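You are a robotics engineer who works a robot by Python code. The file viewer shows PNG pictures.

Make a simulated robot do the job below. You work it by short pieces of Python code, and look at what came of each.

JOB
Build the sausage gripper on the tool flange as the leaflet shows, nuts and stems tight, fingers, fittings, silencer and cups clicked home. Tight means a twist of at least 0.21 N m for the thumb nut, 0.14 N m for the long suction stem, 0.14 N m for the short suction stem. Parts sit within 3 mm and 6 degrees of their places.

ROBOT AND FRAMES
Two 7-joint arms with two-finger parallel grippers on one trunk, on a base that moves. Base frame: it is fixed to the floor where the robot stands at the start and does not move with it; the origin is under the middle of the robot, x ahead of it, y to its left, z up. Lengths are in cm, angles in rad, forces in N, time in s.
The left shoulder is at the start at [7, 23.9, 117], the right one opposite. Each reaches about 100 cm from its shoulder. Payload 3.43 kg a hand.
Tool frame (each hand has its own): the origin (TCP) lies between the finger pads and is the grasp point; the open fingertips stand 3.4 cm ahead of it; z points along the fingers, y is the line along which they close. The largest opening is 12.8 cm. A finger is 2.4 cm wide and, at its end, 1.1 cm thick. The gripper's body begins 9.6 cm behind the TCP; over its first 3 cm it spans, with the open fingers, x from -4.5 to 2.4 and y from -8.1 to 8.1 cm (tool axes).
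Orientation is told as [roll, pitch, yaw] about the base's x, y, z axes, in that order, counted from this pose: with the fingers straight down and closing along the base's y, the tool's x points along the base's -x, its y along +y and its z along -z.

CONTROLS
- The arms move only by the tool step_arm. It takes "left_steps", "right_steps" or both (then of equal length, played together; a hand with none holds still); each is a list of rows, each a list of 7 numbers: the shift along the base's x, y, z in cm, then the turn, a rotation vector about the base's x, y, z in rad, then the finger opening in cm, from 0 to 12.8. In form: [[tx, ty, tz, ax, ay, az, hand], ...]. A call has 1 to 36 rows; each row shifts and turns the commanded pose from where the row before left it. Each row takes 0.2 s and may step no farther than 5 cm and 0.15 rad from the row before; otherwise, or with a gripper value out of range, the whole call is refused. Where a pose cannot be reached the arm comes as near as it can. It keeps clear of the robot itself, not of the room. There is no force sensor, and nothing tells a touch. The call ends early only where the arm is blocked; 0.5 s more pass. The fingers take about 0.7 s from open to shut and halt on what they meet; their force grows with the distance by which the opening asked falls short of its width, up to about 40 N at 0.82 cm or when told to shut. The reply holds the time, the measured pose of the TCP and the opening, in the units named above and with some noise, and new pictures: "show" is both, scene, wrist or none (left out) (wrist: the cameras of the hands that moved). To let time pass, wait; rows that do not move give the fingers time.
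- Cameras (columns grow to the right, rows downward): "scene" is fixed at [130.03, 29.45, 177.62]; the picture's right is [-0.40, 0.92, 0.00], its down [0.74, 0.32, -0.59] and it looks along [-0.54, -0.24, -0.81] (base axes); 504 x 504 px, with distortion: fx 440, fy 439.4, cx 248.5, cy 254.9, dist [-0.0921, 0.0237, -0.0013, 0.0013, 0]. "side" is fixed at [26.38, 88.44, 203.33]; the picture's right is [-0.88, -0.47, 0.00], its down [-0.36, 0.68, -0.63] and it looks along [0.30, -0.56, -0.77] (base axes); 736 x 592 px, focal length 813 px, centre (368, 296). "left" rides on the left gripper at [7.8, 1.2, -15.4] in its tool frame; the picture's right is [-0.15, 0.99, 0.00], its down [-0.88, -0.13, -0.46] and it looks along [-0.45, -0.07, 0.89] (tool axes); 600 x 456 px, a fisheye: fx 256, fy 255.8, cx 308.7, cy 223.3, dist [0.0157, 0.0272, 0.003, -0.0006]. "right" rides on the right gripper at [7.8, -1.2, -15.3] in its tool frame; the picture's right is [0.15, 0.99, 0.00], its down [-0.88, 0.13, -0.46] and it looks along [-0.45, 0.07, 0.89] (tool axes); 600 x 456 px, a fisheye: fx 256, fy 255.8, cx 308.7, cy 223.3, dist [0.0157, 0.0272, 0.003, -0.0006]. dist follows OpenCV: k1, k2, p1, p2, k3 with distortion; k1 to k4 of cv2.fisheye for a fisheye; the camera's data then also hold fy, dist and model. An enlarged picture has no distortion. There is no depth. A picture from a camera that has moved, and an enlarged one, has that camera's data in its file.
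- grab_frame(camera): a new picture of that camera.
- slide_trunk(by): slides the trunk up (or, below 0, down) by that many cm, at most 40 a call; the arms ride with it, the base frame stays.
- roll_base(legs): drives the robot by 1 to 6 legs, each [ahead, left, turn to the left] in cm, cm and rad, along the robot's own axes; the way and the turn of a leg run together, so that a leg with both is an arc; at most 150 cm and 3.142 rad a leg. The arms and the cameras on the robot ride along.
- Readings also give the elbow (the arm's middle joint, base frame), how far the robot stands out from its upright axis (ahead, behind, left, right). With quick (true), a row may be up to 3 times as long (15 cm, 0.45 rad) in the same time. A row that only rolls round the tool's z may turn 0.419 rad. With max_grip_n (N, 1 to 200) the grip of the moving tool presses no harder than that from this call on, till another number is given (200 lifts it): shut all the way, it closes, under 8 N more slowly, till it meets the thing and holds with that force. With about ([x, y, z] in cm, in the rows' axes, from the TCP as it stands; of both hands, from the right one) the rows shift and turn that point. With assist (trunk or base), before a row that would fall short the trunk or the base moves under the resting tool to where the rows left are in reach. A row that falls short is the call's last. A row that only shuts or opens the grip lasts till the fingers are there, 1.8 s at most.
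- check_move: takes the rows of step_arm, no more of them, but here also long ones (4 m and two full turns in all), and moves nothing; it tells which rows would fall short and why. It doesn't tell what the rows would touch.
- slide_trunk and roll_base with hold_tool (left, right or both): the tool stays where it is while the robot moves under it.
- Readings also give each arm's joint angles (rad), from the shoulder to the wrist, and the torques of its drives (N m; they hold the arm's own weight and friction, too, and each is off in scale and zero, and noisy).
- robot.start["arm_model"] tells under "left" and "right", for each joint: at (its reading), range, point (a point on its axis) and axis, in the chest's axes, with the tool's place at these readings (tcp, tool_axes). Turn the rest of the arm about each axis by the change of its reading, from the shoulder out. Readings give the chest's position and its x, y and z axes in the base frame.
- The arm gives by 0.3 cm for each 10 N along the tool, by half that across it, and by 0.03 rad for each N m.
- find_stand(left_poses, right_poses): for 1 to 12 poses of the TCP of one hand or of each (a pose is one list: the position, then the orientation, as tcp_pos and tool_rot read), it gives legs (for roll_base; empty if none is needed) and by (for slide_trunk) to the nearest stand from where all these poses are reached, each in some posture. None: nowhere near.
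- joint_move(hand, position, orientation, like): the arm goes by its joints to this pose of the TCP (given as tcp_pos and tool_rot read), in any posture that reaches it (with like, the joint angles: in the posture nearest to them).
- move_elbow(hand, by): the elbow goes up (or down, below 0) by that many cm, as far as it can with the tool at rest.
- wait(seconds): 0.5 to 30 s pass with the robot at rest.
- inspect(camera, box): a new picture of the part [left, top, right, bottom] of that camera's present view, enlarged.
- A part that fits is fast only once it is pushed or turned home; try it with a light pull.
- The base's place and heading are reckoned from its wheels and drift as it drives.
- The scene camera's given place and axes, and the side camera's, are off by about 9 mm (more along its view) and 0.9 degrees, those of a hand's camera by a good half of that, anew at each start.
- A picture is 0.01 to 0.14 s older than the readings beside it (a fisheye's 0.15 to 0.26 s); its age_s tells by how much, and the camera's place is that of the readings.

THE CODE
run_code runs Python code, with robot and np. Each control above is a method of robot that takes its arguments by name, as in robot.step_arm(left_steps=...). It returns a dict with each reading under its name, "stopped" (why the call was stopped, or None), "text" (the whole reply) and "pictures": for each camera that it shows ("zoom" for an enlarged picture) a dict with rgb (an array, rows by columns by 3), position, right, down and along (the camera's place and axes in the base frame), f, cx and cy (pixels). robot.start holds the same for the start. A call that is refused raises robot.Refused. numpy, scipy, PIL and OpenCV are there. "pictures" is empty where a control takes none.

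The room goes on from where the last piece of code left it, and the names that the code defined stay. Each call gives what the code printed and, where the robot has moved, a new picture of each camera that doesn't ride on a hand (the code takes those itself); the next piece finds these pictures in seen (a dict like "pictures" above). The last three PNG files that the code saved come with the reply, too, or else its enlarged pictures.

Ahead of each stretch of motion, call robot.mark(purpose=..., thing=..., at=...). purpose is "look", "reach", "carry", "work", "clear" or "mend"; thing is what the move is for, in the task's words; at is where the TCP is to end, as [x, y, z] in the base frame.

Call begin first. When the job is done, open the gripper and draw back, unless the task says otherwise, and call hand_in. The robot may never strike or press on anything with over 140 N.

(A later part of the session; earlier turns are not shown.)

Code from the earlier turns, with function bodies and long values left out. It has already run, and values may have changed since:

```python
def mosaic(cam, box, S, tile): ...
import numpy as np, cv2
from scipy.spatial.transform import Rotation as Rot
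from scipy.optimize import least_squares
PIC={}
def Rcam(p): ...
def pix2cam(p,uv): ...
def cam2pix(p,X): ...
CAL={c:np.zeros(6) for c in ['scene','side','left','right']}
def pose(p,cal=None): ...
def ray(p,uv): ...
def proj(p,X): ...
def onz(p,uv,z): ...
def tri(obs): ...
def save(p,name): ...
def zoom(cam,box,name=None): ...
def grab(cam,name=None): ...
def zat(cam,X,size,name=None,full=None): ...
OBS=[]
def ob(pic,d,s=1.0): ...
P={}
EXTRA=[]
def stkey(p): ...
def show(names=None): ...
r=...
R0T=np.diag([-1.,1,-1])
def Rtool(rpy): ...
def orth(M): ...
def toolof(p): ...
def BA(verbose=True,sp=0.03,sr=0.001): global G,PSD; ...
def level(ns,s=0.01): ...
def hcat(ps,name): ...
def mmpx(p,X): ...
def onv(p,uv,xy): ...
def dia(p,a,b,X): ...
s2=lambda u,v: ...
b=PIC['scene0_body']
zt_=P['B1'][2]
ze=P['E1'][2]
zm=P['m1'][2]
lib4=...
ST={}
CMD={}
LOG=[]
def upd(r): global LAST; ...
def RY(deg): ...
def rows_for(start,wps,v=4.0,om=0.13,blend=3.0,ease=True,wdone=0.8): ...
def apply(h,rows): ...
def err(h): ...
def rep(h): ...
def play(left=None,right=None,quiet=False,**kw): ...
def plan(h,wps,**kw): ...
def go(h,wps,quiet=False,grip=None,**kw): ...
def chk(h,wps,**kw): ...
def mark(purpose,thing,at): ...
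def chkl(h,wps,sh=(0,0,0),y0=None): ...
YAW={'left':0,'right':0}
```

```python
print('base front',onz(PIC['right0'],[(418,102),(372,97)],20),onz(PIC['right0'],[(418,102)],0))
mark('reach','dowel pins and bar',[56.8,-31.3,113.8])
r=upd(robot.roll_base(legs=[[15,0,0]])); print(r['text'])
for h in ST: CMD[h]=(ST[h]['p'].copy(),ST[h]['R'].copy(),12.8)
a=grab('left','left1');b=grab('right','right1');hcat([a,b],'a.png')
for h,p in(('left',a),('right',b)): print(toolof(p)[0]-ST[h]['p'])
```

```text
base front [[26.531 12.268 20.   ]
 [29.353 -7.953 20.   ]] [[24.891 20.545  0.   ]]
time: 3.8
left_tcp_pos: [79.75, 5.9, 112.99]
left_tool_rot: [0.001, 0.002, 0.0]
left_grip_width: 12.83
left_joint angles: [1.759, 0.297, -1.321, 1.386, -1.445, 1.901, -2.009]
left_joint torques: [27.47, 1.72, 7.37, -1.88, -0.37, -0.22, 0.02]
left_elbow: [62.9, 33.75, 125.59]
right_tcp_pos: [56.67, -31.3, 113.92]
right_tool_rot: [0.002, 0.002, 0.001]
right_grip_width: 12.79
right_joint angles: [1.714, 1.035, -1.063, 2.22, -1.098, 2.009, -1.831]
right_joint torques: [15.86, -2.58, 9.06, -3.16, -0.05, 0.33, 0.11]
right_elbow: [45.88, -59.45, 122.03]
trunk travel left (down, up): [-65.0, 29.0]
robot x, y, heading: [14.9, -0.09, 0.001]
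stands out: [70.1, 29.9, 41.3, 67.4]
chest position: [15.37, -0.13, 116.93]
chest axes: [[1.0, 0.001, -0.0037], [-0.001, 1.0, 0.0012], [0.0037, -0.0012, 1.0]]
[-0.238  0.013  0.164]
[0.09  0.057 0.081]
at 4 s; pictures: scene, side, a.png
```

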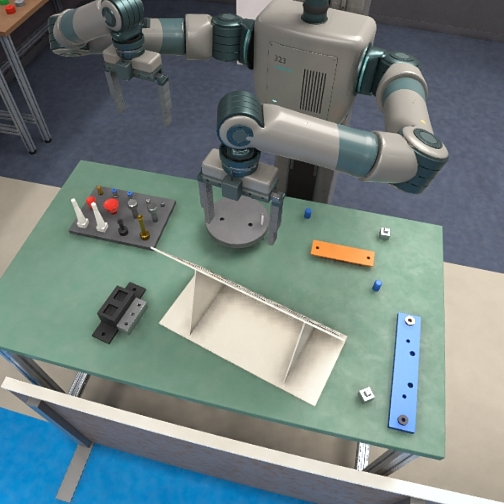

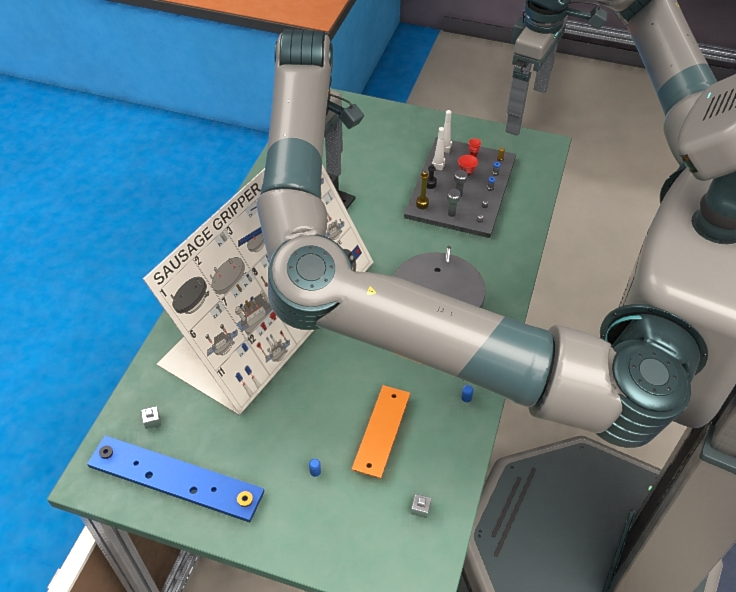

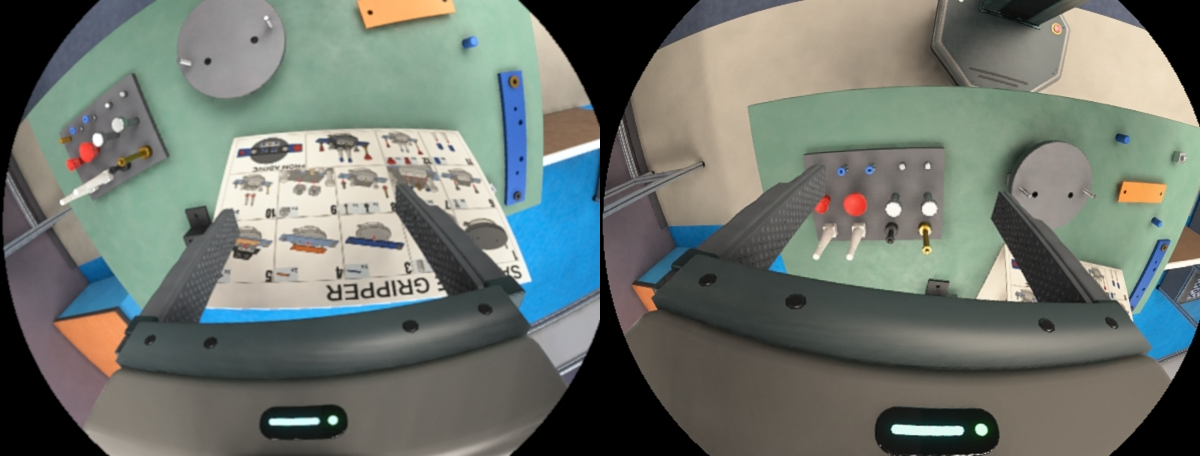

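```python
lib5=r'''
from scipy.ndimage import map_coordinates, gaussian_filter
def nomR(s): return orth(np.array([[-s*0.1468,0.9892,0],[-0.8806,-s*0.1307,-0.4555],[-0.4506,-s*0.0669,0.8902]]).T)
TC={'left':(np.array([7.8,1.2,-15.35]),nomR(1)),'right':(np.array([7.8,-1.2,-15.35]),nomR(-1))}
def mount(h):
    t,Rc=TC[h];c=CAL[h]; return t+Rc@c[:3],Rc@Rot.from_rotvec(c[3:]).as_matrix()
def tool(p):
    """true tool pose from an adjusted hand picture"""
    if isinstance(p,str): p=PIC[p]
    o,R=pose(p);t,Rc=mount(p['cam']);Rt=R@Rc.T; return o-Rt@t,Rt
def rpy(R): return Rot.from_matrix(R@R0T).as_euler('xyz')
def circ(C,r,n=72,a0=0,a1=360):
    a=np.radians(np.linspace(a0,a1,n,endpoint=(a1-a0)<360)); return np.array(C)+r*np.c_[np.cos(a),np.sin(a),0*a]
def grads(p,s=1.0):
    if p.get('_s')!=s:
        im=p['rgb'].astype(np.float32); im=np.sqrt(im+8)*16
        p['_g']=[(gaussian_filter(im[...,c],s,order=(0,1)),gaussian_filter(im[...,c],s,order=(1,0))) for c in range(3)];p['_s']=s
    return p['_g']
def edge(p,uv,n,s=1.0):
    e=0
    for gx,gy in grads(p,s):
        c=[uv[...,1],uv[...,0]]
        e=e+(map_coordinates(gx,c,order=1,mode='constant')*n[...,0]+map_coordinates(gy,c,order=1,mode='constant')*n[...,1])**2
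    return np.sqrt(e)
def curve(p,X):
    uv=proj(p,X);t=np.gradient(uv,axis=0);t/=np.linalg.norm(t,axis=1)[:,None]+1e-9; return uv,np.c_[t[:,1],-t[:,0]]
def shiftfit(p,curves,search=12,s=1.0):
    """2D shift that lays the projected curves on edges"""
    cs=[curve(p,X) for X in curves];uv=np.vstack([c[0] for c in cs]);n=np.vstack([c[1] for c in cs])
    best=np.zeros(2)
    for rng,st,ss in((search,1.0,max(s,1.5)),(1.5,0.25,s)):
        g=np.arange(-rng,rng+1e-6,st);D=np.stack(np.meshgrid(g,g),-1).reshape(-1,2)+best
        sc=np.sqrt(edge(p,uv[None]+D[:,None],n[None],ss)+0.3).mean(1); best=D[sc.argmax()]
    return best,sc.max()**2
def findc(p,C,r,search=12):
    d,sc=shiftfit(p,[circ(C,r)],search); return proj(p,C)[0]+d,sc
def draw(p,curves=(),pts=(),k=1,col=(255,255,0),crop=None):
    im=p['rgb'] if isinstance(p,dict) else p
    im=cv2.resize(im,None,fx=k,fy=k,interpolation=cv2.INTER_CUBIC) if k!=1 else im.copy()
    for X in curves:
        uv=(proj(p,X) if np.shape(X)[1]==3 else np.array(X))*k+(k-1)/2
        for q in uv[::2]:
            if np.abs(q).max()<5000: cv2.circle(im,(int(round(q[0]*8)),int(round(q[1]*8))),4,col,-1,cv2.LINE_AA,3)
    for q in pts:
        q=(proj(p,q)[0] if len(q)==3 else np.array(q))*k+(k-1)/2
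        cv2.drawMarker(im,(int(round(q[0])),int(round(q[1]))),(255,0,255),cv2.MARKER_CROSS,9,1)
    return im
def seg(a,b,n=30): return np.linspace(np.array(a,float),np.array(b,float),n)
RAD=dict(hR=.615,hL=.615,g1=.47,g2=.47,b1=.475,b4=.475,b2=.645,b3=.645,cupL=2.09,cupS=1.37,f1=.29,f2=.29,d1=.42,d2=.42,n1=1.2,n2=1.2,sR=.28,sL=.28,yel=.5,blk=.42)
def auto(cam,names,tag,size=6,search=14,full=None,add=True,sig=1.2):
    full=full or grab(cam); th=[]
    for n in names.split():
        z=zat(cam,P[n],size,f'{tag}_{n}',full); uv0=proj(z,P[n])[0]
        uv,sc=findc(z,P[n],RAD[n],search)
        if add: ob(f'{tag}_{n}',{n:uv},sig)
        im=draw(z,[proj(z,circ(P[n],RAD[n]))+uv-uv0],[uv]); c=np.round(uv).astype(int);h=int(max(60,RAD[n]*12/mmpx(z,P[n])))
        im=np.pad(im,((h,h),(h,h),(0,0)))[max(c[1],0):c[1]+2*h,max(c[0],0):c[0]+2*h]; th.append(cv2.resize(im,(200,200)))
        print(tag,n,(uv-uv0).round(1),round(sc,1),end='; ')
    print(); return np.hstack(th)
def vcat(ims,name):
    W=max(i.shape[1] for i in ims); save(np.vstack([np.pad(i,((0,0),(0,W-i.shape[1]),(0,0))) for i in ims]),name)
'''
open('lib5.py','w').write(lib5)
old={h:TC[h] for h in TC}
exec(lib5)
# carry over: keep true mount
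src=open('lib3.py').read()
src=src[src.index('def BA('):src.index('def level(')]
src=src.replace("def BA(verbose=True,sp=0.03,sr=0.001):","def BA(verbose=True,sp=0.1,sr=0.0015):")
src=src.replace("q=np.c_[TS[:,0]*g[0],TS[:,1]*(TS[:,2]/2+g[1]),np.full(len(TS),g[2])]\n        XX=np.vstack([X[pi],Tt+np.einsum('nij,nj->ni',TR,q)])",
"q=np.c_[TS[:,0]*g[0],TS[:,1]*(TS[:,2]/2+g[1]),np.full(len(TS),g[2])]\n        w=Tt+np.einsum('nij,nj->ni',TR,q); a=np.vstack([S,np.zeros(6)])[TI]; lc=np.einsum('nji,nj->ni',HR,w-HO); w=HO+np.einsum('nij,nj->ni',HR,Rot.from_rotvec(a[:,3:]).apply(lc)+a[:,:3])\n        XX=np.vstack([X[pi],w])")
src=src.replace("    E1=np.cross","    TI=np.array([ns if PIC[o[0]]['cam'] in TC else sts.index(stkey(PIC[o[1]])) for o in TOBS]);HR=np.array([Rcam(PIC[o[1]]) for o in TOBS]);HO=np.array([PIC[o[1]]['position'] for o in TOBS])\n    SW=np.array([2.5 if s_ in OLD else 1 for s_ in sts])[:,None]\n    E1=np.cross")
src=src.replace("(S/[sp,sp,sp,sr,sr,sr])","(S/SW/[sp,sp,sp,sr,sr,sr])").replace("[[.5,.5,.6,.008,.008,.008]]","[[.5,.5,1.,.008,.008,.008]]")
open('lib6.py','w').write(src); exec(src)
OLD={stkey(PIC['left0']),stkey(PIC['right0'])}
BA(False)
a=auto('right','hR hL f1 f2 d1 d2 cupL n1 n2 g1 g2','R1',search=20)
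b=auto('left','hR hL sR sL b1 b2 b3 b4 cupL g1','L1',search=20)
vcat([a[:,:1200],a[:,1200:],b[:,:1200],b[:,1200:]],'a.png')
```

```text
R1 hR [ 15. -11.] 51.0; R1 hL [ 17.8 -10.5] 50.5; R1 f1 [  6.5 -10. ] 37.1; R1 f2 [  5.  -10.2] 36.6; R1 d1 [ 9.  -6.5] 24.8; R1 d2 [ 9.2 -6.5] 27.1; R1 cupL [ 5.5 -9. ] 18.7; R1 n1 [ 9. -9.] 19.6; R1 n2 [ 7. -9.] 21.4; R1 g1 [16. -8.] 48.6; R1 g2 [15.8 -6.8] 36.5; 
L1 hR [-11.2 -20.2] 31.3; L1 hL [ -7.5 -21.5] 19.4; L1 sR [19.   0.5] 7.8; L1 sL [ 9. 12.] 8.8; L1 b1 [ 17.2 -17.2] 30.5; L1 b2 [ 17.2 -16. ] 30.0; L1 b3 [ 17.  -12.5] 29.5; L1 b4 [ 17.2 -11.8] 31.7; L1 cupL [-8.5 -6.5] 23.7; L1 g1 [ -1.2 -21.5] 13.5;
at 4 s; pictures: a.png
```

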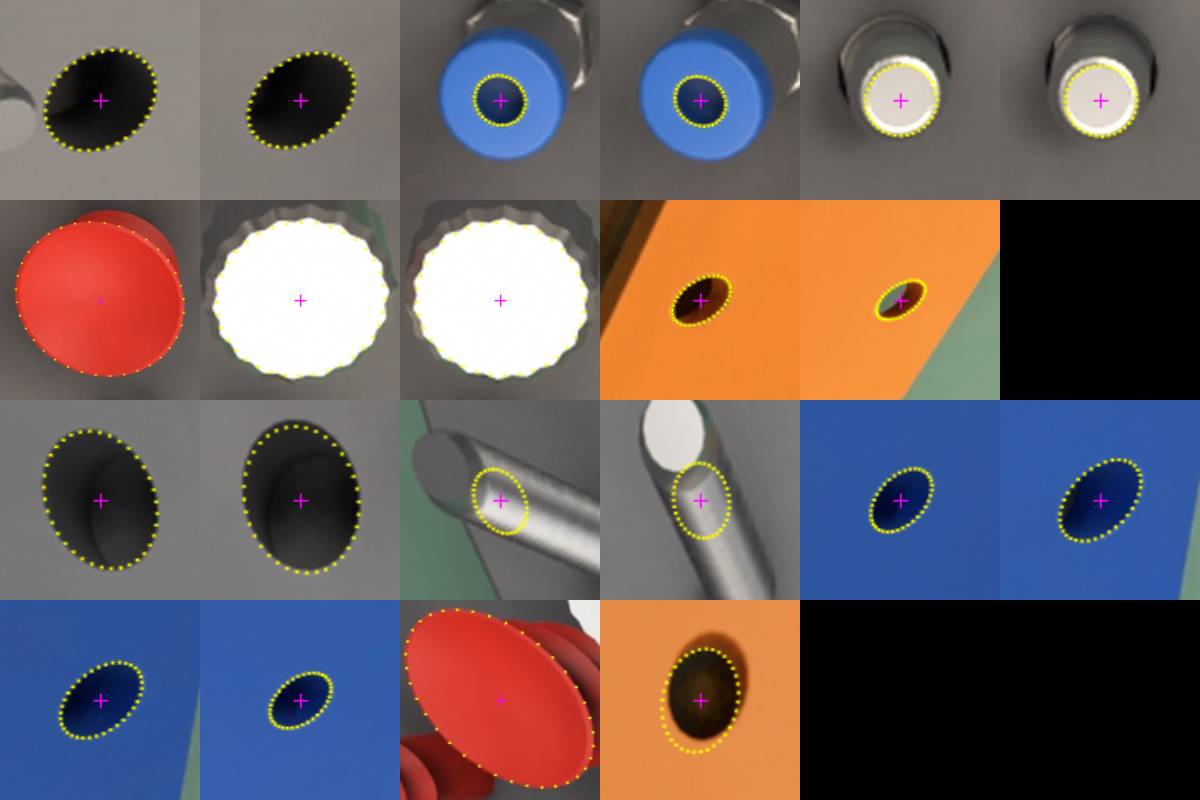

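```python
lib7=r'''
ADJ={}
def fitadj(obs,sp=0.12,sr=0.002,fs=2.0):
    def f(a):
        r=[]
        for z,X,uv in obs:
            z['adj']=a; r.append(proj(z,X)[0]-uv)
        return np.r_[np.concatenate(r),a/[sp,sp,sp,sr,sr,sr]]
    s=least_squares(f,np.zeros(6),x_scale=[.1,.1,.1,.002,.002,.002],loss='cauchy',f_scale=fs*5)
    s=least_squares(f,s.x,x_scale=[.1,.1,.1,.002,.002,.002],loss='cauchy',f_scale=fs)
    return s.x,f(s.x)[:-6].reshape(-1,2)
def resect(cam,names,tag,size=7,add=False,sig=1.2,search=30):
    full=grab(cam,tag); Z={}; obs=[]
    for n in names.split():
        z=Z[n]=zat(cam,P[n],size,None,full); uv,sc=findc(z,P[n],RAD[n],search); obs.append((z,P[n],uv))
    a,r=fitadj(obs); obs=[];th=[]
    for n,z in Z.items():
        z['adj']=a; uv0=proj(z,P[n])[0]; uv,sc=findc(z,P[n],RAD[n],5); obs.append((z,P[n],uv))
        im=draw(z,[proj(z,circ(P[n],RAD[n]))+uv-uv0],[uv]); c=np.round(uv).astype(int);h=int(max(50,RAD[n]*13/mmpx(z,P[n])))
        im=np.pad(im,((h,h),(h,h),(0,0)))[max(c[1],0):c[1]+2*h,max(c[0],0):c[0]+2*h]; th.append(cv2.resize(im,(130,130)) if im.size else np.zeros((130,130,3),np.uint8))
        if add:
            for k in('_g','_s'): z.pop(k,None)
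            PIC[f'{tag}_{n}']=z; ob(f'{tag}_{n}',{n:uv},sig)
    a,r=fitadj(obs); full['adj']=a; ADJ[cam]=(stkey(full),a)
    print(tag,'adj',a*[1,1,1,1000,1000,1000],'res',dict(zip(Z,np.linalg.norm(r,axis=1).round(1).tolist())))
    vis(full); return np.hstack(th)
def vis(full):
    h=full['cam'];t,R=tool(full); VIS[h]=(t,R)
    print(' vision tcp',t,'rpy',rpy(R)[:2]*1000,np.degrees(rpy(R)[2]).round(2),'| -cmd',t-CMD[h][0],Rot.from_matrix(R@CMD[h][1].T).as_rotvec()*1000,'| -read',t-ST[h]['p'],'| -cam',t-toolof(full)[0])
VIS={}
def zoom(cam,box,name=None):
    z=dict(robot.inspect(camera=cam,box=[int(round(b)) for b in box])['pictures']['zoom']); z['cam']=cam
    if cam in ADJ and np.linalg.norm(np.array(ADJ[cam][0][1:4])-z['position'])<0.06: z['adj']=ADJ[cam][1]
    if name: PIC[name]=z
    return z
'''
open('lib7.py','w').write(lib7); exec(lib7)
OBS[:]=[o for o in OBS if not o[1].startswith(('R1_','L1_'))]
a=resect('right','hR hL f1 f2 cupL n1 n2 g1 g2','R1',add=True)
b=resect('left','hR hL sR sL b1 b2 b3 b4 cupL g1','L1',add=True)
vcat([a,b],'a.png'); BA(); show('hR hL sR sL d1 d2 b1 b4 g1 g2 B1')
for t in('left0','right0','L1','R1'): print(t,PIC[t].get('adj')*[1,1,1,1000,1000,1000],tool(t)[0])
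```

```text
R1 adj [-0.091  0.113  0.213 -1.204 -1.575  0.602] res {'hR': 0.2, 'hL': 0.7, 'f1': 0.9, 'f2': 0.1, 'cupL': 0.5, 'n1': 0.2, 'n2': 0.6, 'g1': 0.0, 'g2': 0.2}
 vision tcp [ 56.897 -31.307 113.792] rpy [2.269 0.024] -0.03 | -cmd [ 0.227 -0.007 -0.128] [ 0.269 -1.976 -1.587] | -read [ 0.227 -0.007 -0.128] | -cam [ 0.229 -0.081 -0.131]
L1 adj [ 0.1    0.055  0.314 -2.62  -2.753  1.197] res {'hR': 0.5, 'hL': 0.6, 'sR': 2.7, 'sL': 0.9, 'b1': 0.0, 'b2': 0.3, 'b3': 0.3, 'b4': 0.3, 'cupL': 0.7, 'g1': 0.7}
 vision tcp [ 80.041   5.932 113.015] rpy [ 0.014 -1.243] -0.08 | -cmd [0.291 0.032 0.025] [-0.988 -3.243 -1.365] | -read [0.291 0.032 0.025] | -cam [ 0.236  0.019 -0.233]
rms 0.34 n 170 station rms [0.059 0.127 0.123 0.482 0.503 0.629] G [1.181 0.075 3.394] [0.012 0.028 0.079]
scene [-0.523  0.229 -2.133 -0.946  9.916 -7.389] +- [0.222 0.224 0.324 1.899 1.924 1.834]
side [ 0.275 -0.077  0.397  1.374  2.78  -3.365] +- [0.31  0.308 0.445 2.045 2.026 1.646]
left [ -0.217  -0.431   0.293   2.453 -15.619   2.981] +- [0.051 0.066 0.108 2.666 2.221 1.52 ]
right [-0.055  0.606  1.71  -8.379 -7.063 -6.236] +- [0.052 0.076 0.107 3.4   2.434 1.493]
hR [61.823 -7.753 87.768] [0.091 0.077 0.135]
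hL [60.431  0.085 87.768] [0.095 0.081 0.136]
sR [ 61.164 -10.881  91.537] [0.089 0.077 0.134]
sL [58.754  2.813 91.608] [0.098 0.082 0.15 ]
d1 [ 61.068 -27.59   84.804] [0.106 0.11  0.162]
d2 [ 61.851 -32.014  84.79 ] [0.108 0.119 0.165]
b1 [74.913 47.74  83.526] [0.139 0.196 0.17 ]
b4 [88.701 49.87  83.526] [0.157 0.206 0.17 ]
g1 [57.437 18.793 83.85 ] [0.112 0.116 0.155]
g2 [55.01  32.532 83.851] [0.126 0.153 0.157]
B1 [ 91.486 -22.365  87.208] [0.122 0.112 0.158]
left0 [ 0.007 -0.212 -0.212  0.054  0.791 -1.186] [ 64.917   5.944 113.194]
right0 [ 0.124  0.177 -0.164 -0.376  0.606 -0.601] [ 41.824 -31.2   113.987]
L1 [ 0.022 -0.01   0.062 -0.453 -0.393  0.403] [ 79.833   5.924 113.193]
R1 [-0.021  0.051  0.011 -0.464 -0.3    0.206] [ 56.728 -31.242 113.94 ]
at 4 s; pictures: a.png
```

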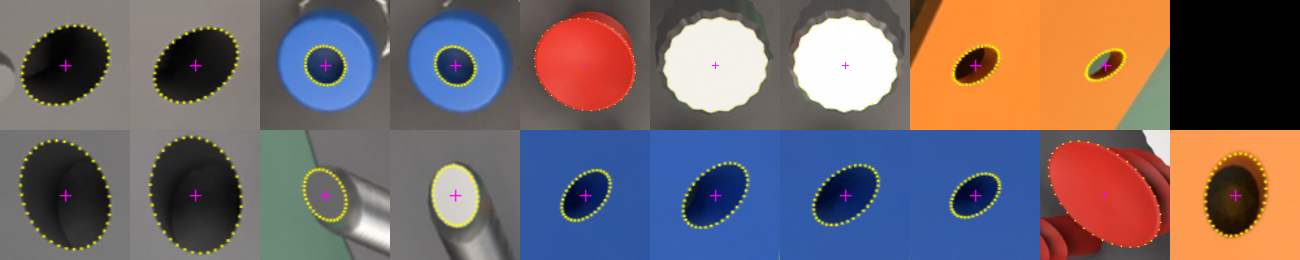

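```python
lib8=r'''
def rebase(z,tcp):
    t,Rc=TC[z['cam']]; z['rawpos']=z.get('rawpos',z['position']); z['position']=np.array(tcp)+Rcam(z)@Rc.T@t
    return z
def fixp(z,cam,name):
    z=dict(z); z['cam']=cam
    if cam in TC:
        k=tuple(ST[cam]['p'])
        if FIX.get(cam,(None,))[0]!=k: rebase(z,ST[cam]['p']); FIX[cam]=(k,{q:z[q] for q in('position','right','down','along')})
        z.update(FIX[cam][1])
        if cam in ADJ and ADJ[cam][0]==stkey(z): z['adj']=ADJ[cam][1]
    if name: PIC[name]=z
    return z
FIX={}
def zoom(cam,box,name=None): return fixp(robot.inspect(camera=cam,box=[int(round(b)) for b in box])['pictures']['zoom'],cam,name)
def grab(cam,name=None): return fixp(robot.grab_frame(camera=cam)['pictures'][cam],cam,name)
'''
open('lib8.py','w').write(lib8); exec(lib8)
ref={'left0':[64.89,5.89,113.02],'right0':[41.82,-31.34,113.82],'L1':[79.75,5.9,112.99],'R1':[56.67,-31.3,113.92]}
keys={stkey(PIC[k]):v for k,v in ref.items()}
for p in PIC.values():
    if stkey(p) in keys: rebase(p,keys[stkey(p)]); p.pop('adj',None)
OLD={stkey(PIC['left0']),stkey(PIC['right0'])}
def dist(a,b,d,s=0.02): EXTRA.append(lambda Q:(np.linalg.norm(Q[a]-Q[b])-d)/s)
dist('b1','b4',14);dist('g1','g2',14);dist('hR','hL',8);dist('b2','b3',8);dist('yel','blk',25)
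BA(sp=0.06); show('hR hL sR sL d1 d2 b1 b4 g1 g2 B1 trA')
for t in ref: print(t,PIC[t].get('adj')*[1,1,1,1000,1000,1000],tool(t)[0])
barc=(P['b1']+P['b4'])/2
pl=[((77,36,108),120,9),((barc[0],barc[1],93),188.8,8)]
pr=[((P['d1'][0],P['d1'][1],90.5),10.1,2.6)]
print(chk('left',pl),chk('right',pr),len(plan('left',pl,om=0.145)),len(plan('right',pr)))
```

```text
rms 0.34 n 170 station rms [0.023 0.033 0.061 1.076 0.643 0.887] G [1.184 0.092 3.394] [0.011 0.022 0.079]
scene [-0.467  0.382 -2.269 -0.19   9.452 -7.652] +- [0.208 0.209 0.162 1.833 1.815 1.714]
side [ 0.339  0.087  0.097  1.604  2.708 -4.217] +- [0.291 0.297 0.208 2.012 1.899 1.517]
left [ -0.214  -0.394   0.233   4.016 -15.756   2.785] +- [0.048 0.063 0.096 2.511 2.085 1.458]
right [-0.039  0.639  1.669 -6.852 -7.804 -6.752] +- [0.05  0.071 0.097 3.079 2.308 1.455]
hR [61.751 -7.806 87.594] [0.073 0.059 0.109]
hL [60.351  0.062 87.594] [0.076 0.059 0.11 ]
sR [ 61.095 -10.939  91.372] [0.07  0.059 0.112]
sL [58.67   2.786 91.433] [0.078 0.06  0.131]
d1 [ 61.005 -27.698  84.63 ] [0.09  0.086 0.137]
d2 [ 61.793 -32.134  84.618] [0.092 0.091 0.14 ]
b1 [74.843 47.849 83.282] [0.121 0.106 0.141]
b4 [88.677 49.993 83.282] [0.123 0.112 0.142]
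g1 [57.336 18.805 83.642] [0.093 0.075 0.126]
g2 [54.894 32.589 83.641] [0.106 0.078 0.128]
B1 [ 91.511 -22.438  87.027] [0.084 0.093 0.137]
trA [ 57.6   -25.26   83.444] [0.09  0.083 0.134]
left0 [ 0.034 -0.037 -0.055 -1.069  0.672 -1.781] [ 64.854   5.942 113.06 ]
right0 [ 0.023 -0.031 -0.121 -0.533  1.118 -0.829] [ 41.74  -31.311 113.918]
L1 [ 0.021  0.043 -0.005 -1.367 -0.202  0.198] [ 79.808   5.909 113.025]
R1 [-0.016 -0.002  0.029  0.025 -0.558 -0.022] [ 56.685 -31.323 113.893]
every row is in reach every row is in reach 25 8
at 4 s; pictures: scene, side
```

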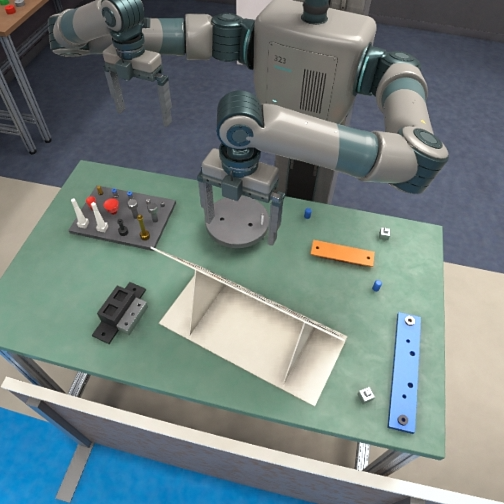

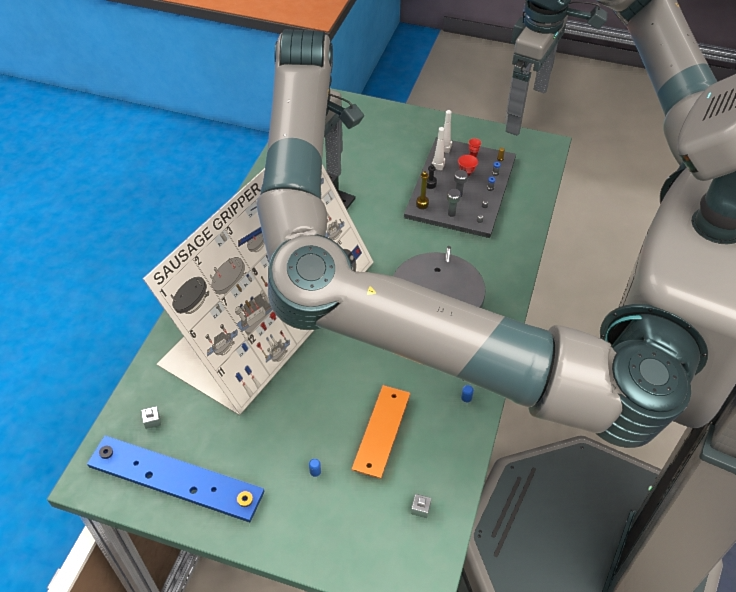

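```python
mark('reach','dowel pin (right hand) and bar (left hand)',pr[-1][0])
r=play(left=plan('left',pl,om=0.145),right=plan('right',pr,v=2.2))
a=grab('left');b=grab('right');hcat([a,b],'a.png')
```

```text
left p [81.9  49.23 93.07] rpy [ 0.003 -0.007] -171.2 w 8.1 | err [0.14  0.309 0.07 ] [-4.036  6.459  0.014] | q [ 1.69  0.97 -1.77  1.32 -1.48  1.48  0.49] tau [25.01 -1.26  7.38 -0.4  -0.21 -0.1   0.16]
right p [ 61.02 -27.62  90.31] rpy [0.002 0.001] 10.14 w 2.59 | err [ 0.015  0.078 -0.19 ] [1.793 1.336 0.721] | q [ 1.4   1.02 -1.46  2.27 -1.66  1.6  -2.07] tau [18.1   0.96 10.77  0.13  0.15  0.23  0.17]
at 10 s; pictures: scene, side, a.png
```

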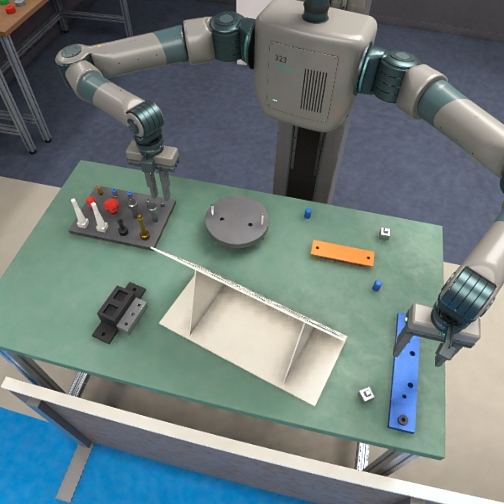

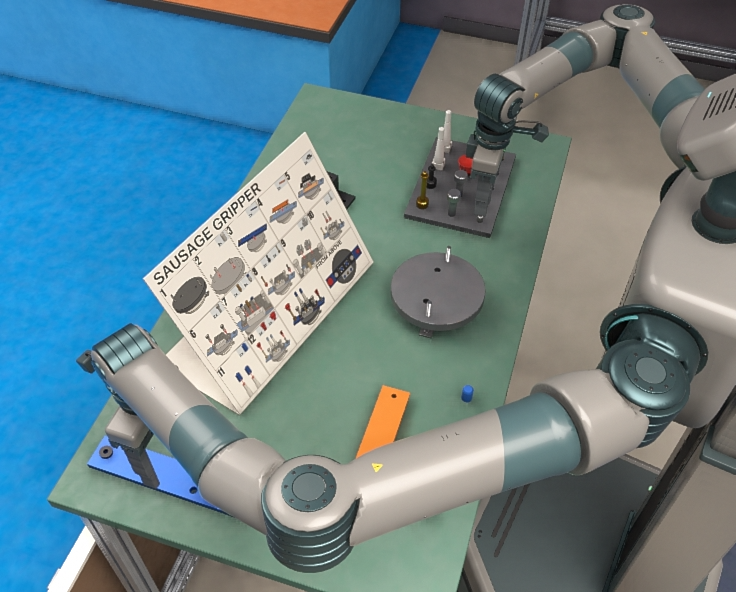

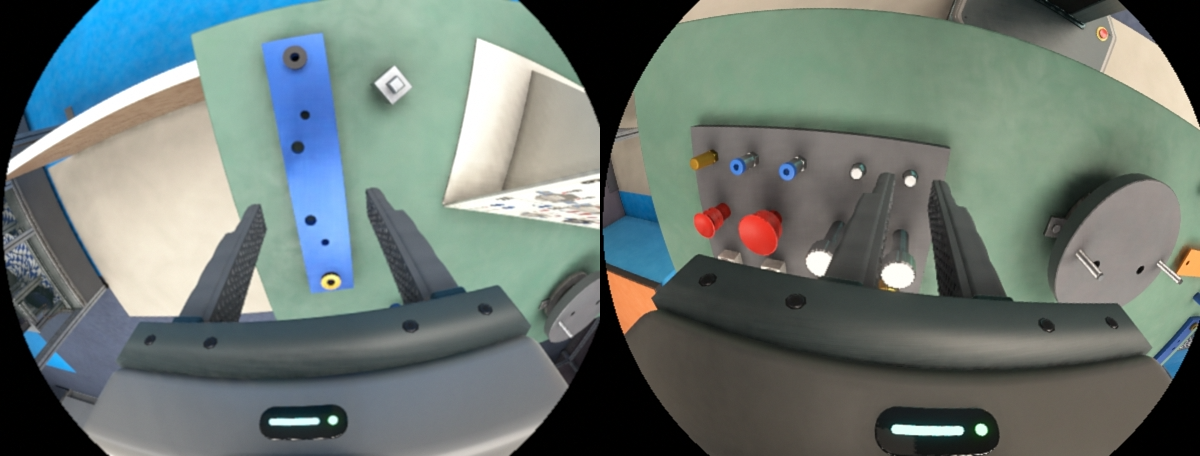

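```python
a=resect('right','hR hL f1 f2 cupL cupS n1 d1 d2 sR','R2',add=True)
b=resect('left','b1 b2 b3 b4 yel blk','L2',add=True)
c=auto('side','hR hL sR sL f1 f2','D2',search=5,sig=0.7)
d=auto('scene','hR hL sR sL','S2',search=5,sig=0.7)
vcat([a,b,c,d],'a.png'); BA(sp=0.06); show('hR hL sR sL d1 d2 b1 b4 g1 g2 B1 trA')
vis(PIC['R2']);vis(PIC['L2'])
```

```text
R2 adj [ 0.019  0.083 -0.154 -1.066  1.445  0.559] res {'hR': 1.1, 'hL': 0.4, 'f1': 0.9, 'f2': 1.0, 'cupL': 0.4, 'cupS': 1.3, 'n1': 3.9, 'd1': 6.5, 'd2': 6.5, 'sR': 1.3}
 vision tcp [ 61.024 -27.575  90.492] rpy [ 2.812 -0.091] 10.19 | -cmd [ 0.019  0.123 -0.008] [2.784 0.406 1.652] | -read [0.004 0.045 0.182] | -cam [0.004 0.045 0.182]
L2 adj [ 0.084  0.109  0.039 -0.446  0.031  1.159] res {'b1': 0.4, 'b2': 0.3, 'b3': 0.3, 'b4': 0.5, 'yel': 0.7, 'blk': 0.1}
 vision tcp [81.779 49.146 93.09 ] rpy [ 1.256 -6.744] -171.36 | -cmd [0.019 0.225 0.09 ] [-2.264  6.476 -2.791] | -read [-0.121 -0.084  0.02 ] | -cam [-0.121 -0.084  0.02 ]
D2 hR [-1.  1.] 36.5; D2 hL [-1.2  0.8] 24.8; D2 sR [-0.5 -0.8] 10.2; D2 sL [-0.8  3.5] 9.4; D2 f1 [-1.2 -6.5] 1.3; D2 f2 [-4.5  6.5] 2.5; 
S2 hR [-0.5 -0.5] 42.8; S2 hL [-0.5 -0.2] 47.5; S2 sR [-5.   6.5] 8.8; S2 sL [0.5 1. ] 14.2; 
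rms 0.66 n 196 station rms [0.033 0.052 0.049 1.122 0.688 0.782] G [1.182 0.086 3.395] [0.011 0.02  0.079]
scene [-0.409  0.307 -2.343 -1.493  9.111 -6.782] +- [0.183 0.199 0.126 1.674 1.556 1.055]
side [ 0.122  0.037 -0.028  0.921  3.969 -3.703] +- [0.243 0.219 0.152 1.423 1.598 1.109]
left [ -0.21   -0.392   0.259   4.128 -15.94    3.469] +- [0.04  0.057 0.092 2.082 1.654 1.279]
right [-0.074  0.635  1.684 -6.997 -6.296 -5.916] +- [0.039 0.063 0.093 2.649 1.738 1.233]
  big ('f2', 'R2_f2', np.float64(343.7236837221227), np.float64(319.84377938548835)) [ 2.488 -0.681]
  big ('f1', 'D2_f1', np.float64(366.2764179306437), np.float64(292.27660084550166)) [1.195 3.362]
  big ('f2', 'D2_f2', np.float64(363.3741566770775), np.float64(304.85564102546573)) [ 0.19 -2.6 ]
  big ('sR', 'S2_sR', np.float64(248.6895835408837), np.float64(259.7526039210887)) [ 3.166 -7.263]
hR [61.762 -7.794 87.494] [0.043 0.038 0.099]
hL [60.374  0.084 87.496] [0.042 0.039 0.099]
sR [ 61.129 -10.987  91.234] [0.044 0.041 0.1  ]
sL [58.676  2.833 91.301] [0.042 0.04  0.1  ]
d1 [ 61.061 -27.697  84.576] [0.057 0.045 0.12 ]
d2 [ 61.827 -32.102  84.579] [0.061 0.049 0.126]
b1 [74.917 47.921 83.223] [0.062 0.058 0.111]
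b4 [88.752 50.06  83.223] [0.062 0.059 0.112]
g1 [57.366 18.86  83.558] [0.051 0.048 0.106]
g2 [54.934 32.648 83.559] [0.06  0.051 0.107]
B1 [ 91.521 -22.472  86.932] [0.059 0.07  0.126]
trA [ 57.588 -25.27   83.349] [0.07  0.069 0.122]
 vision tcp [ 61.029 -27.596  90.388] rpy [2.164 0.356] 10.18 | -cmd [ 0.024  0.102 -0.112] [2.067 0.732 1.474] | -read [0.009 0.024 0.078] | -cam [0.009 0.024 0.078]
 vision tcp [81.869 49.213 93.065] rpy [ 0.957 -6.587] -171.32 | -cmd [0.109 0.292 0.065] [-1.947  6.365 -2.091] | -read [-0.031 -0.017 -0.005] | -cam [-0.031 -0.017 -0.005]
at 10 s; pictures: a.png
```

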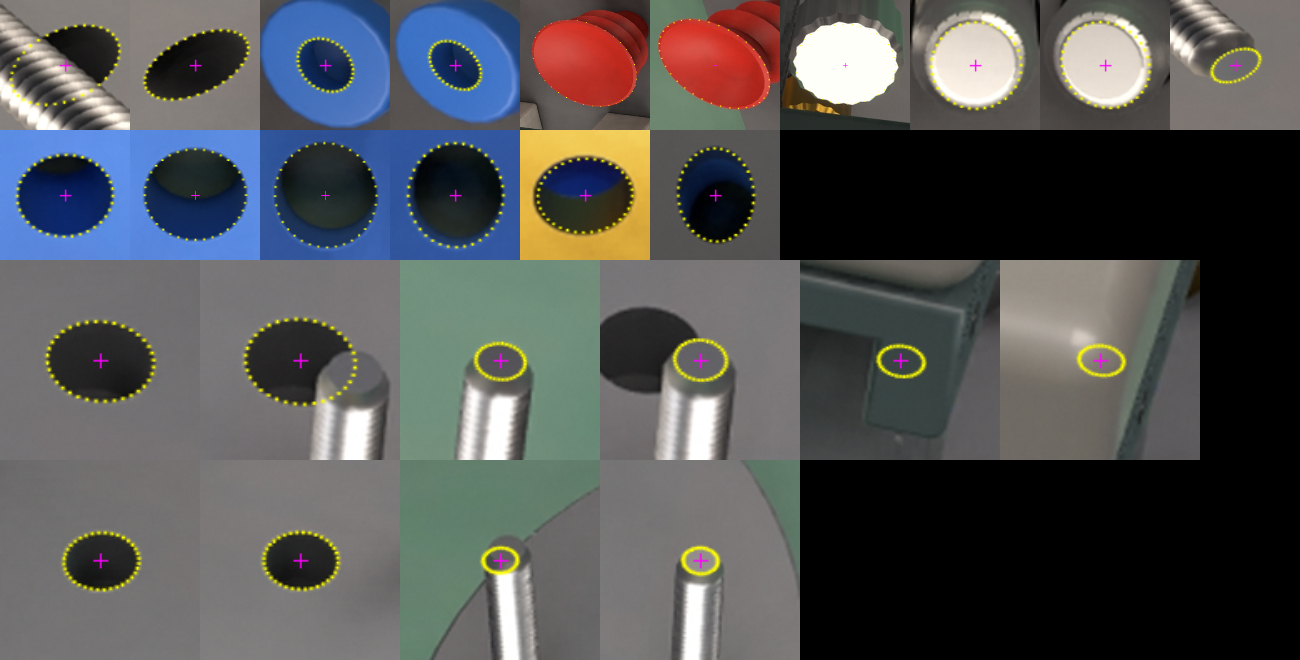

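```python
OBS[:]=[o for o in OBS if o[1] not in('D2_f1','D2_f2','S2_sR','R2_d1','R2_d2','R2_hR')]
RAD.update(d1=.375,d2=.375,f1=.275,f2=.275,yel=.54)
for n in('d1','d2'):
    z=PIC['R2_'+n]; uv,sc=findc(z,P[n],RAD[n],10); ob('R2_'+n,{n:uv},1.5)
BA(False,sp=0.06); show('d1 d2 hR hL sR sL')
def scanz(p,C,r,zs,a0=0,a1=360):
    sc=[]
    for z in zs:
        uv,n=curve(p,circ([C[0],C[1],z],r,40,a0,a1)); sc.append(edge(p,uv,n).mean())
    return np.array(sc)
z=PIC['L1_hR']; zs=np.arange(85.5,87.3,0.05); sc=scanz(z,P['hR'],.615,zs,-10,90); print('depth',P['hR'][2]-zs[sc.argmax()],sc.round(1))
def aim(h,p,R=None):
    """command that should put the real TCP at p, given the present error"""
    t,Rv=NOW(h); e=t-CMD[h][0]
    if R is None: return np.array(p)-e,CMD[h][1]
    R=RY(R) if np.isscalar(R) else R
    return np.array(p)-e,CMD[h][1]@Rv.T@R
def NOW(h):
    if h in ADJ and h in FIX and FIX[h][0]==tuple(ST[h]['p']) and ADJ[h][0]==stkey(dict(FIX[h][1],cam=h)): return VIS[h]
    return ST[h]['p'],ST[h]['R']
vis(PIC['R2'])
tg=np.r_[P['d1'][:2],86.97]; p,R=aim('right',tg,10.1)
mark('reach','dowel pin',tg); go('right',[(p,R,2.4)],v=2)
a=resect('right','hL f1 f2 cupL cupS d2','R3'); print(tg)
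hcat([zat('right',P['d1'],5),zat('scene',P['d1'],5)],'a.png')
```

```text
d1 [ 61.092 -27.707  84.569] [0.058 0.046 0.12 ]
d2 [ 61.826 -32.159  84.522] [0.062 0.05  0.125]
hR [61.78  -7.802 87.508] [0.043 0.039 0.099]
hL [60.387  0.072 87.509] [0.043 0.039 0.099]
sR [ 61.119 -10.958  91.298] [0.044 0.04  0.1  ]
sL [58.686  2.811 91.305] [0.042 0.04  0.1  ]
depth 0.258492784059996 [0.2 0.2 0.2 0.2 0.2 0.2 0.2 0.2 0.2 0.2 0.2 0.2 0.2 0.2 0.2 0.2 0.2 0.2 0.2 0.2 0.3 0.2 0.2 0.2 0.2 0.2 0.2 0.2 0.2 0.2 0.2 0.2 0.2 0.2 0.2 0.4]
 vision tcp [ 61.023 -27.586  90.387] rpy [2.163 0.529] 10.17 | -cmd [ 0.018  0.111 -0.113] [2.036 0.902 1.191] | -read [0.003 0.034 0.077] | -cam [0.003 0.034 0.077]
right p [ 61.18 -27.64  87.12] rpy [-0.006  0.001] 10.14 w 2.39 | err [0.105 0.178 0.037] [-4.046  0.836  1.913] | q [ 1.34  1.01 -1.49  2.26 -1.74  1.57 -2.07] tau [17.21  1.41 10.16  0.63 -0.04  0.21  0.08]
R3 adj [ 0.033 -0.14  -0.171  0.411 -1.392  1.361] res {'hL': 0.4, 'f1': 1.5, 'f2': 0.2, 'cupL': 0.7, 'cupS': 0.4, 'd2': 0.4}
 vision tcp [ 60.979 -27.695  87.206] rpy [-6.157  1.861] 10.14 | -cmd [-0.096  0.124  0.123] [-4.352  1.657  1.855] | -read [-0.201 -0.055  0.086] | -cam [-0.201 -0.055  0.086]
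[ 61.092 -27.707  86.97 ]
at 11 s; pictures: scene, side, a.png
```

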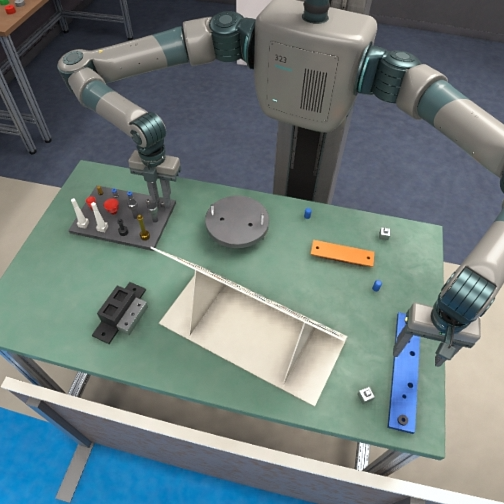

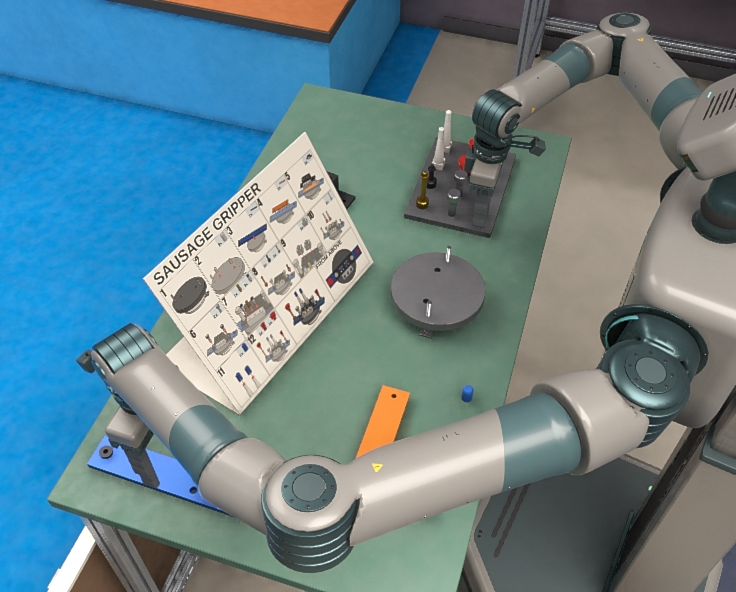

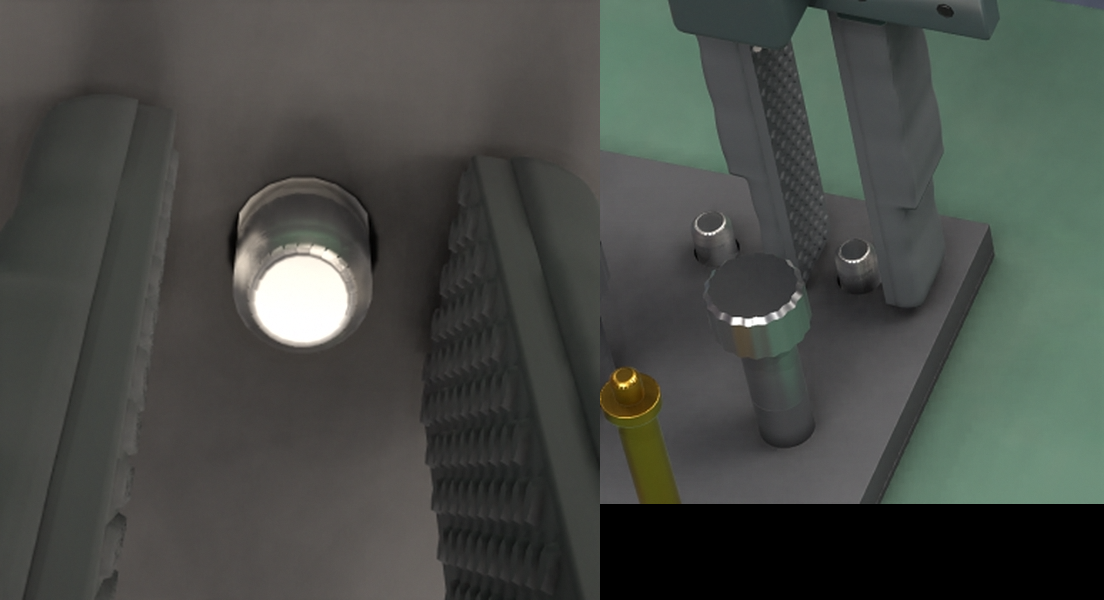

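```python
def shut(h,w=0.0,grip=None,quiet=False):
    return play(**{h:[[0,0,0,0,0,0,w]]},quiet=quiet,**({'max_grip_n':grip} if grip else {}))
p,R=aim('right',tg)
go('right',[(p,None,1.9)],quiet=True)
shut('right',0,grip=30)
c=CMD['right'][0]; tg=np.r_[P['hL'][:2],93.2]
mark('carry','dowel pin',tg)
go('right',[(c+[0,0,4],None,None),(c+[0,3,10.5],None,None),(np.r_[tg[:2]+[0.3,-2],97.5],None,None),(tg,RY(10.1),None)],blend=2.5,v=3.5)
a=resect('right','hL hR sL g1 g2 d2 f1 cupL','R4')
X=tg-[0,0,4.5]
hcat([zat('right',X,5,'r'),zat('scene',X,5,'s'),zat('side',X,5,'d')],'a.png');save(a,'b.png')
```

```text
right p [ 61.16 -27.77  86.81] rpy [-0.006  0.001] 10.14 w 1.09 | err [-0.028  0.06  -0.037] [-4.046  0.836  1.913] | q [ 1.34  1.01 -1.49  2.26 -1.74  1.57 -2.07] tau [18.6   1.27 10.37 -0.14  0.19  0.39  0.09]
right p [60.31  0.02 93.43] rpy [-0.002 -0.003] 10.2 w 1.09 | err [-0.077 -0.052  0.23 ] [-1.44  -3.305  1.719] | q [ 1.5   0.3  -1.49  2.09 -1.6   1.66 -1.53] tau [24.16 -0.89 11.46 -0.23  0.18  0.28  0.1 ]
R4 adj [ 0.051 -0.049  0.012  1.832 -0.361  0.583] res {'hL': 0.3, 'hR': 0.2, 'sL': 0.7, 'g1': 0.7, 'g2': 0.3, 'd2': 2.8, 'f1': 2.5, 'cupL': 0.4}
 vision tcp [60.235  0.043 93.385] rpy [-0.466 -1.429] 10.18 | -cmd [-0.152 -0.029  0.185] [-0.207 -1.489  1.325] | -read [-0.075  0.023 -0.045] | -cam [-0.075  0.023 -0.045]
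at 17 s; pictures: scene, side, a.png, b.png
```

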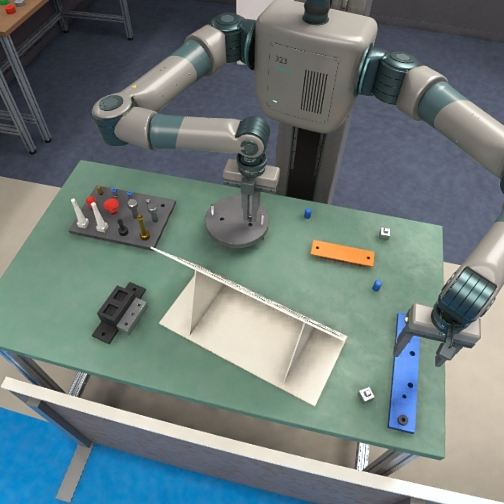

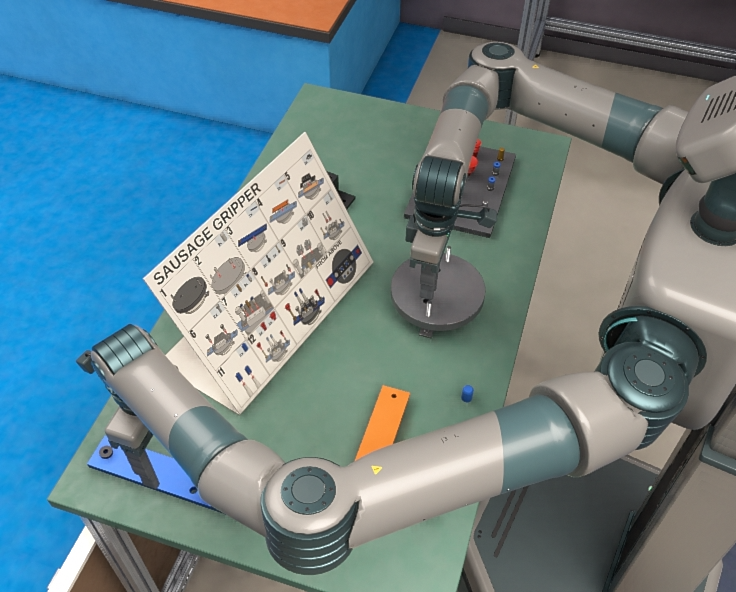

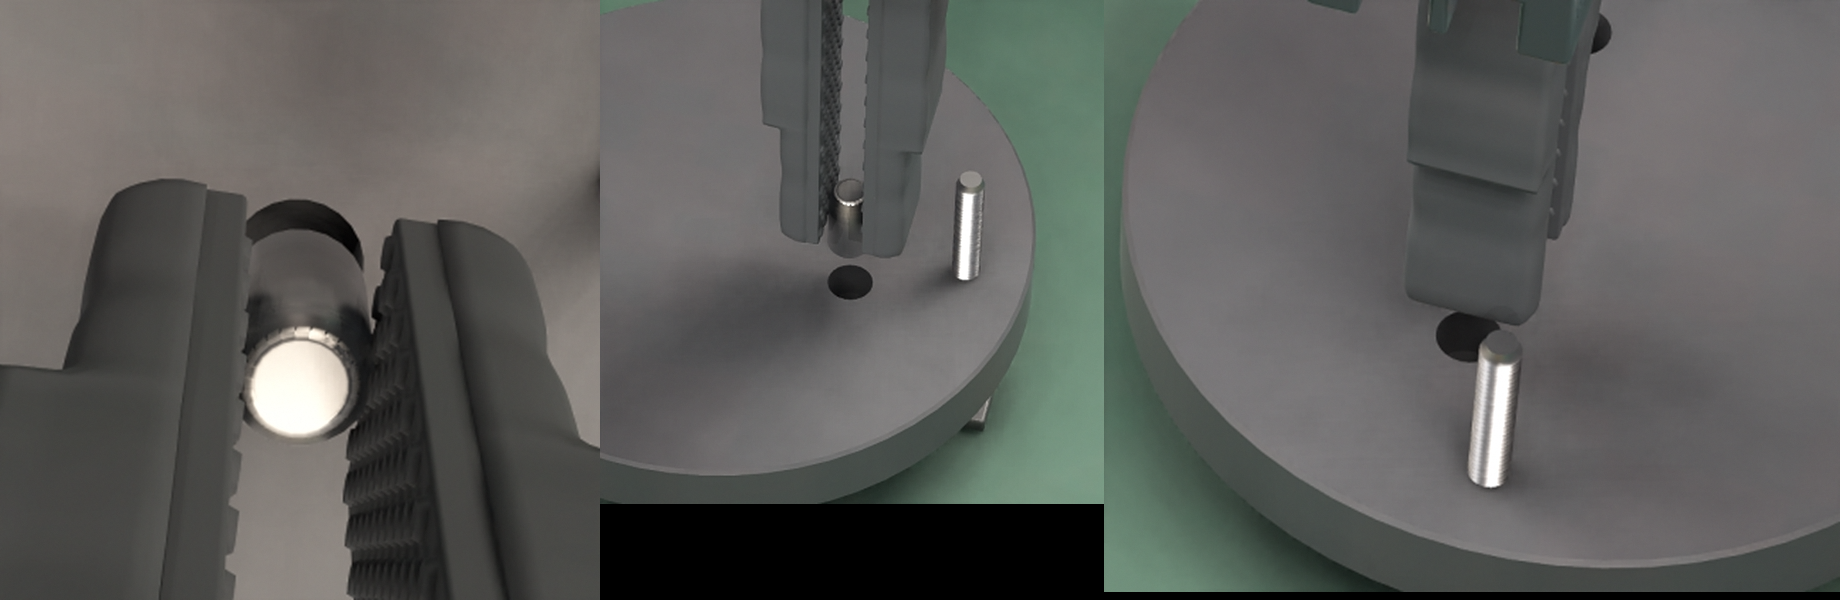

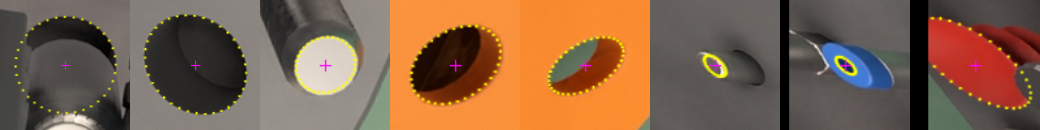

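```python
X,e=tri([('r',(299,388)),('s',(249.5,190.5))]);t,R=VIS['right'];print(X,e,'in tool',R.T@(X-t),'hole',P['hL'])
cs=[circ(X,.375),circ(X-[0,0,.2],.6),circ(X-[0,0,1.9],.6),circ(P['hL'],.615)]
hcat([draw(PIC['r'],cs),draw(PIC['s'],cs,k=3)[400:1000,450:1050]],'a.png')
z=PIC['L1_hR']; save(draw(z,[circ(P['hR']-[0,0,d],.615) for d in(0,1.0,1.3,1.6)]),'b.png')
```

```text
[60.224 -0.013 91.097] [0.046 0.046] in tool [ 0.024 -0.052  2.288] hole [60.387  0.072 87.509]
at 17 s; pictures: a.png, b.png
```

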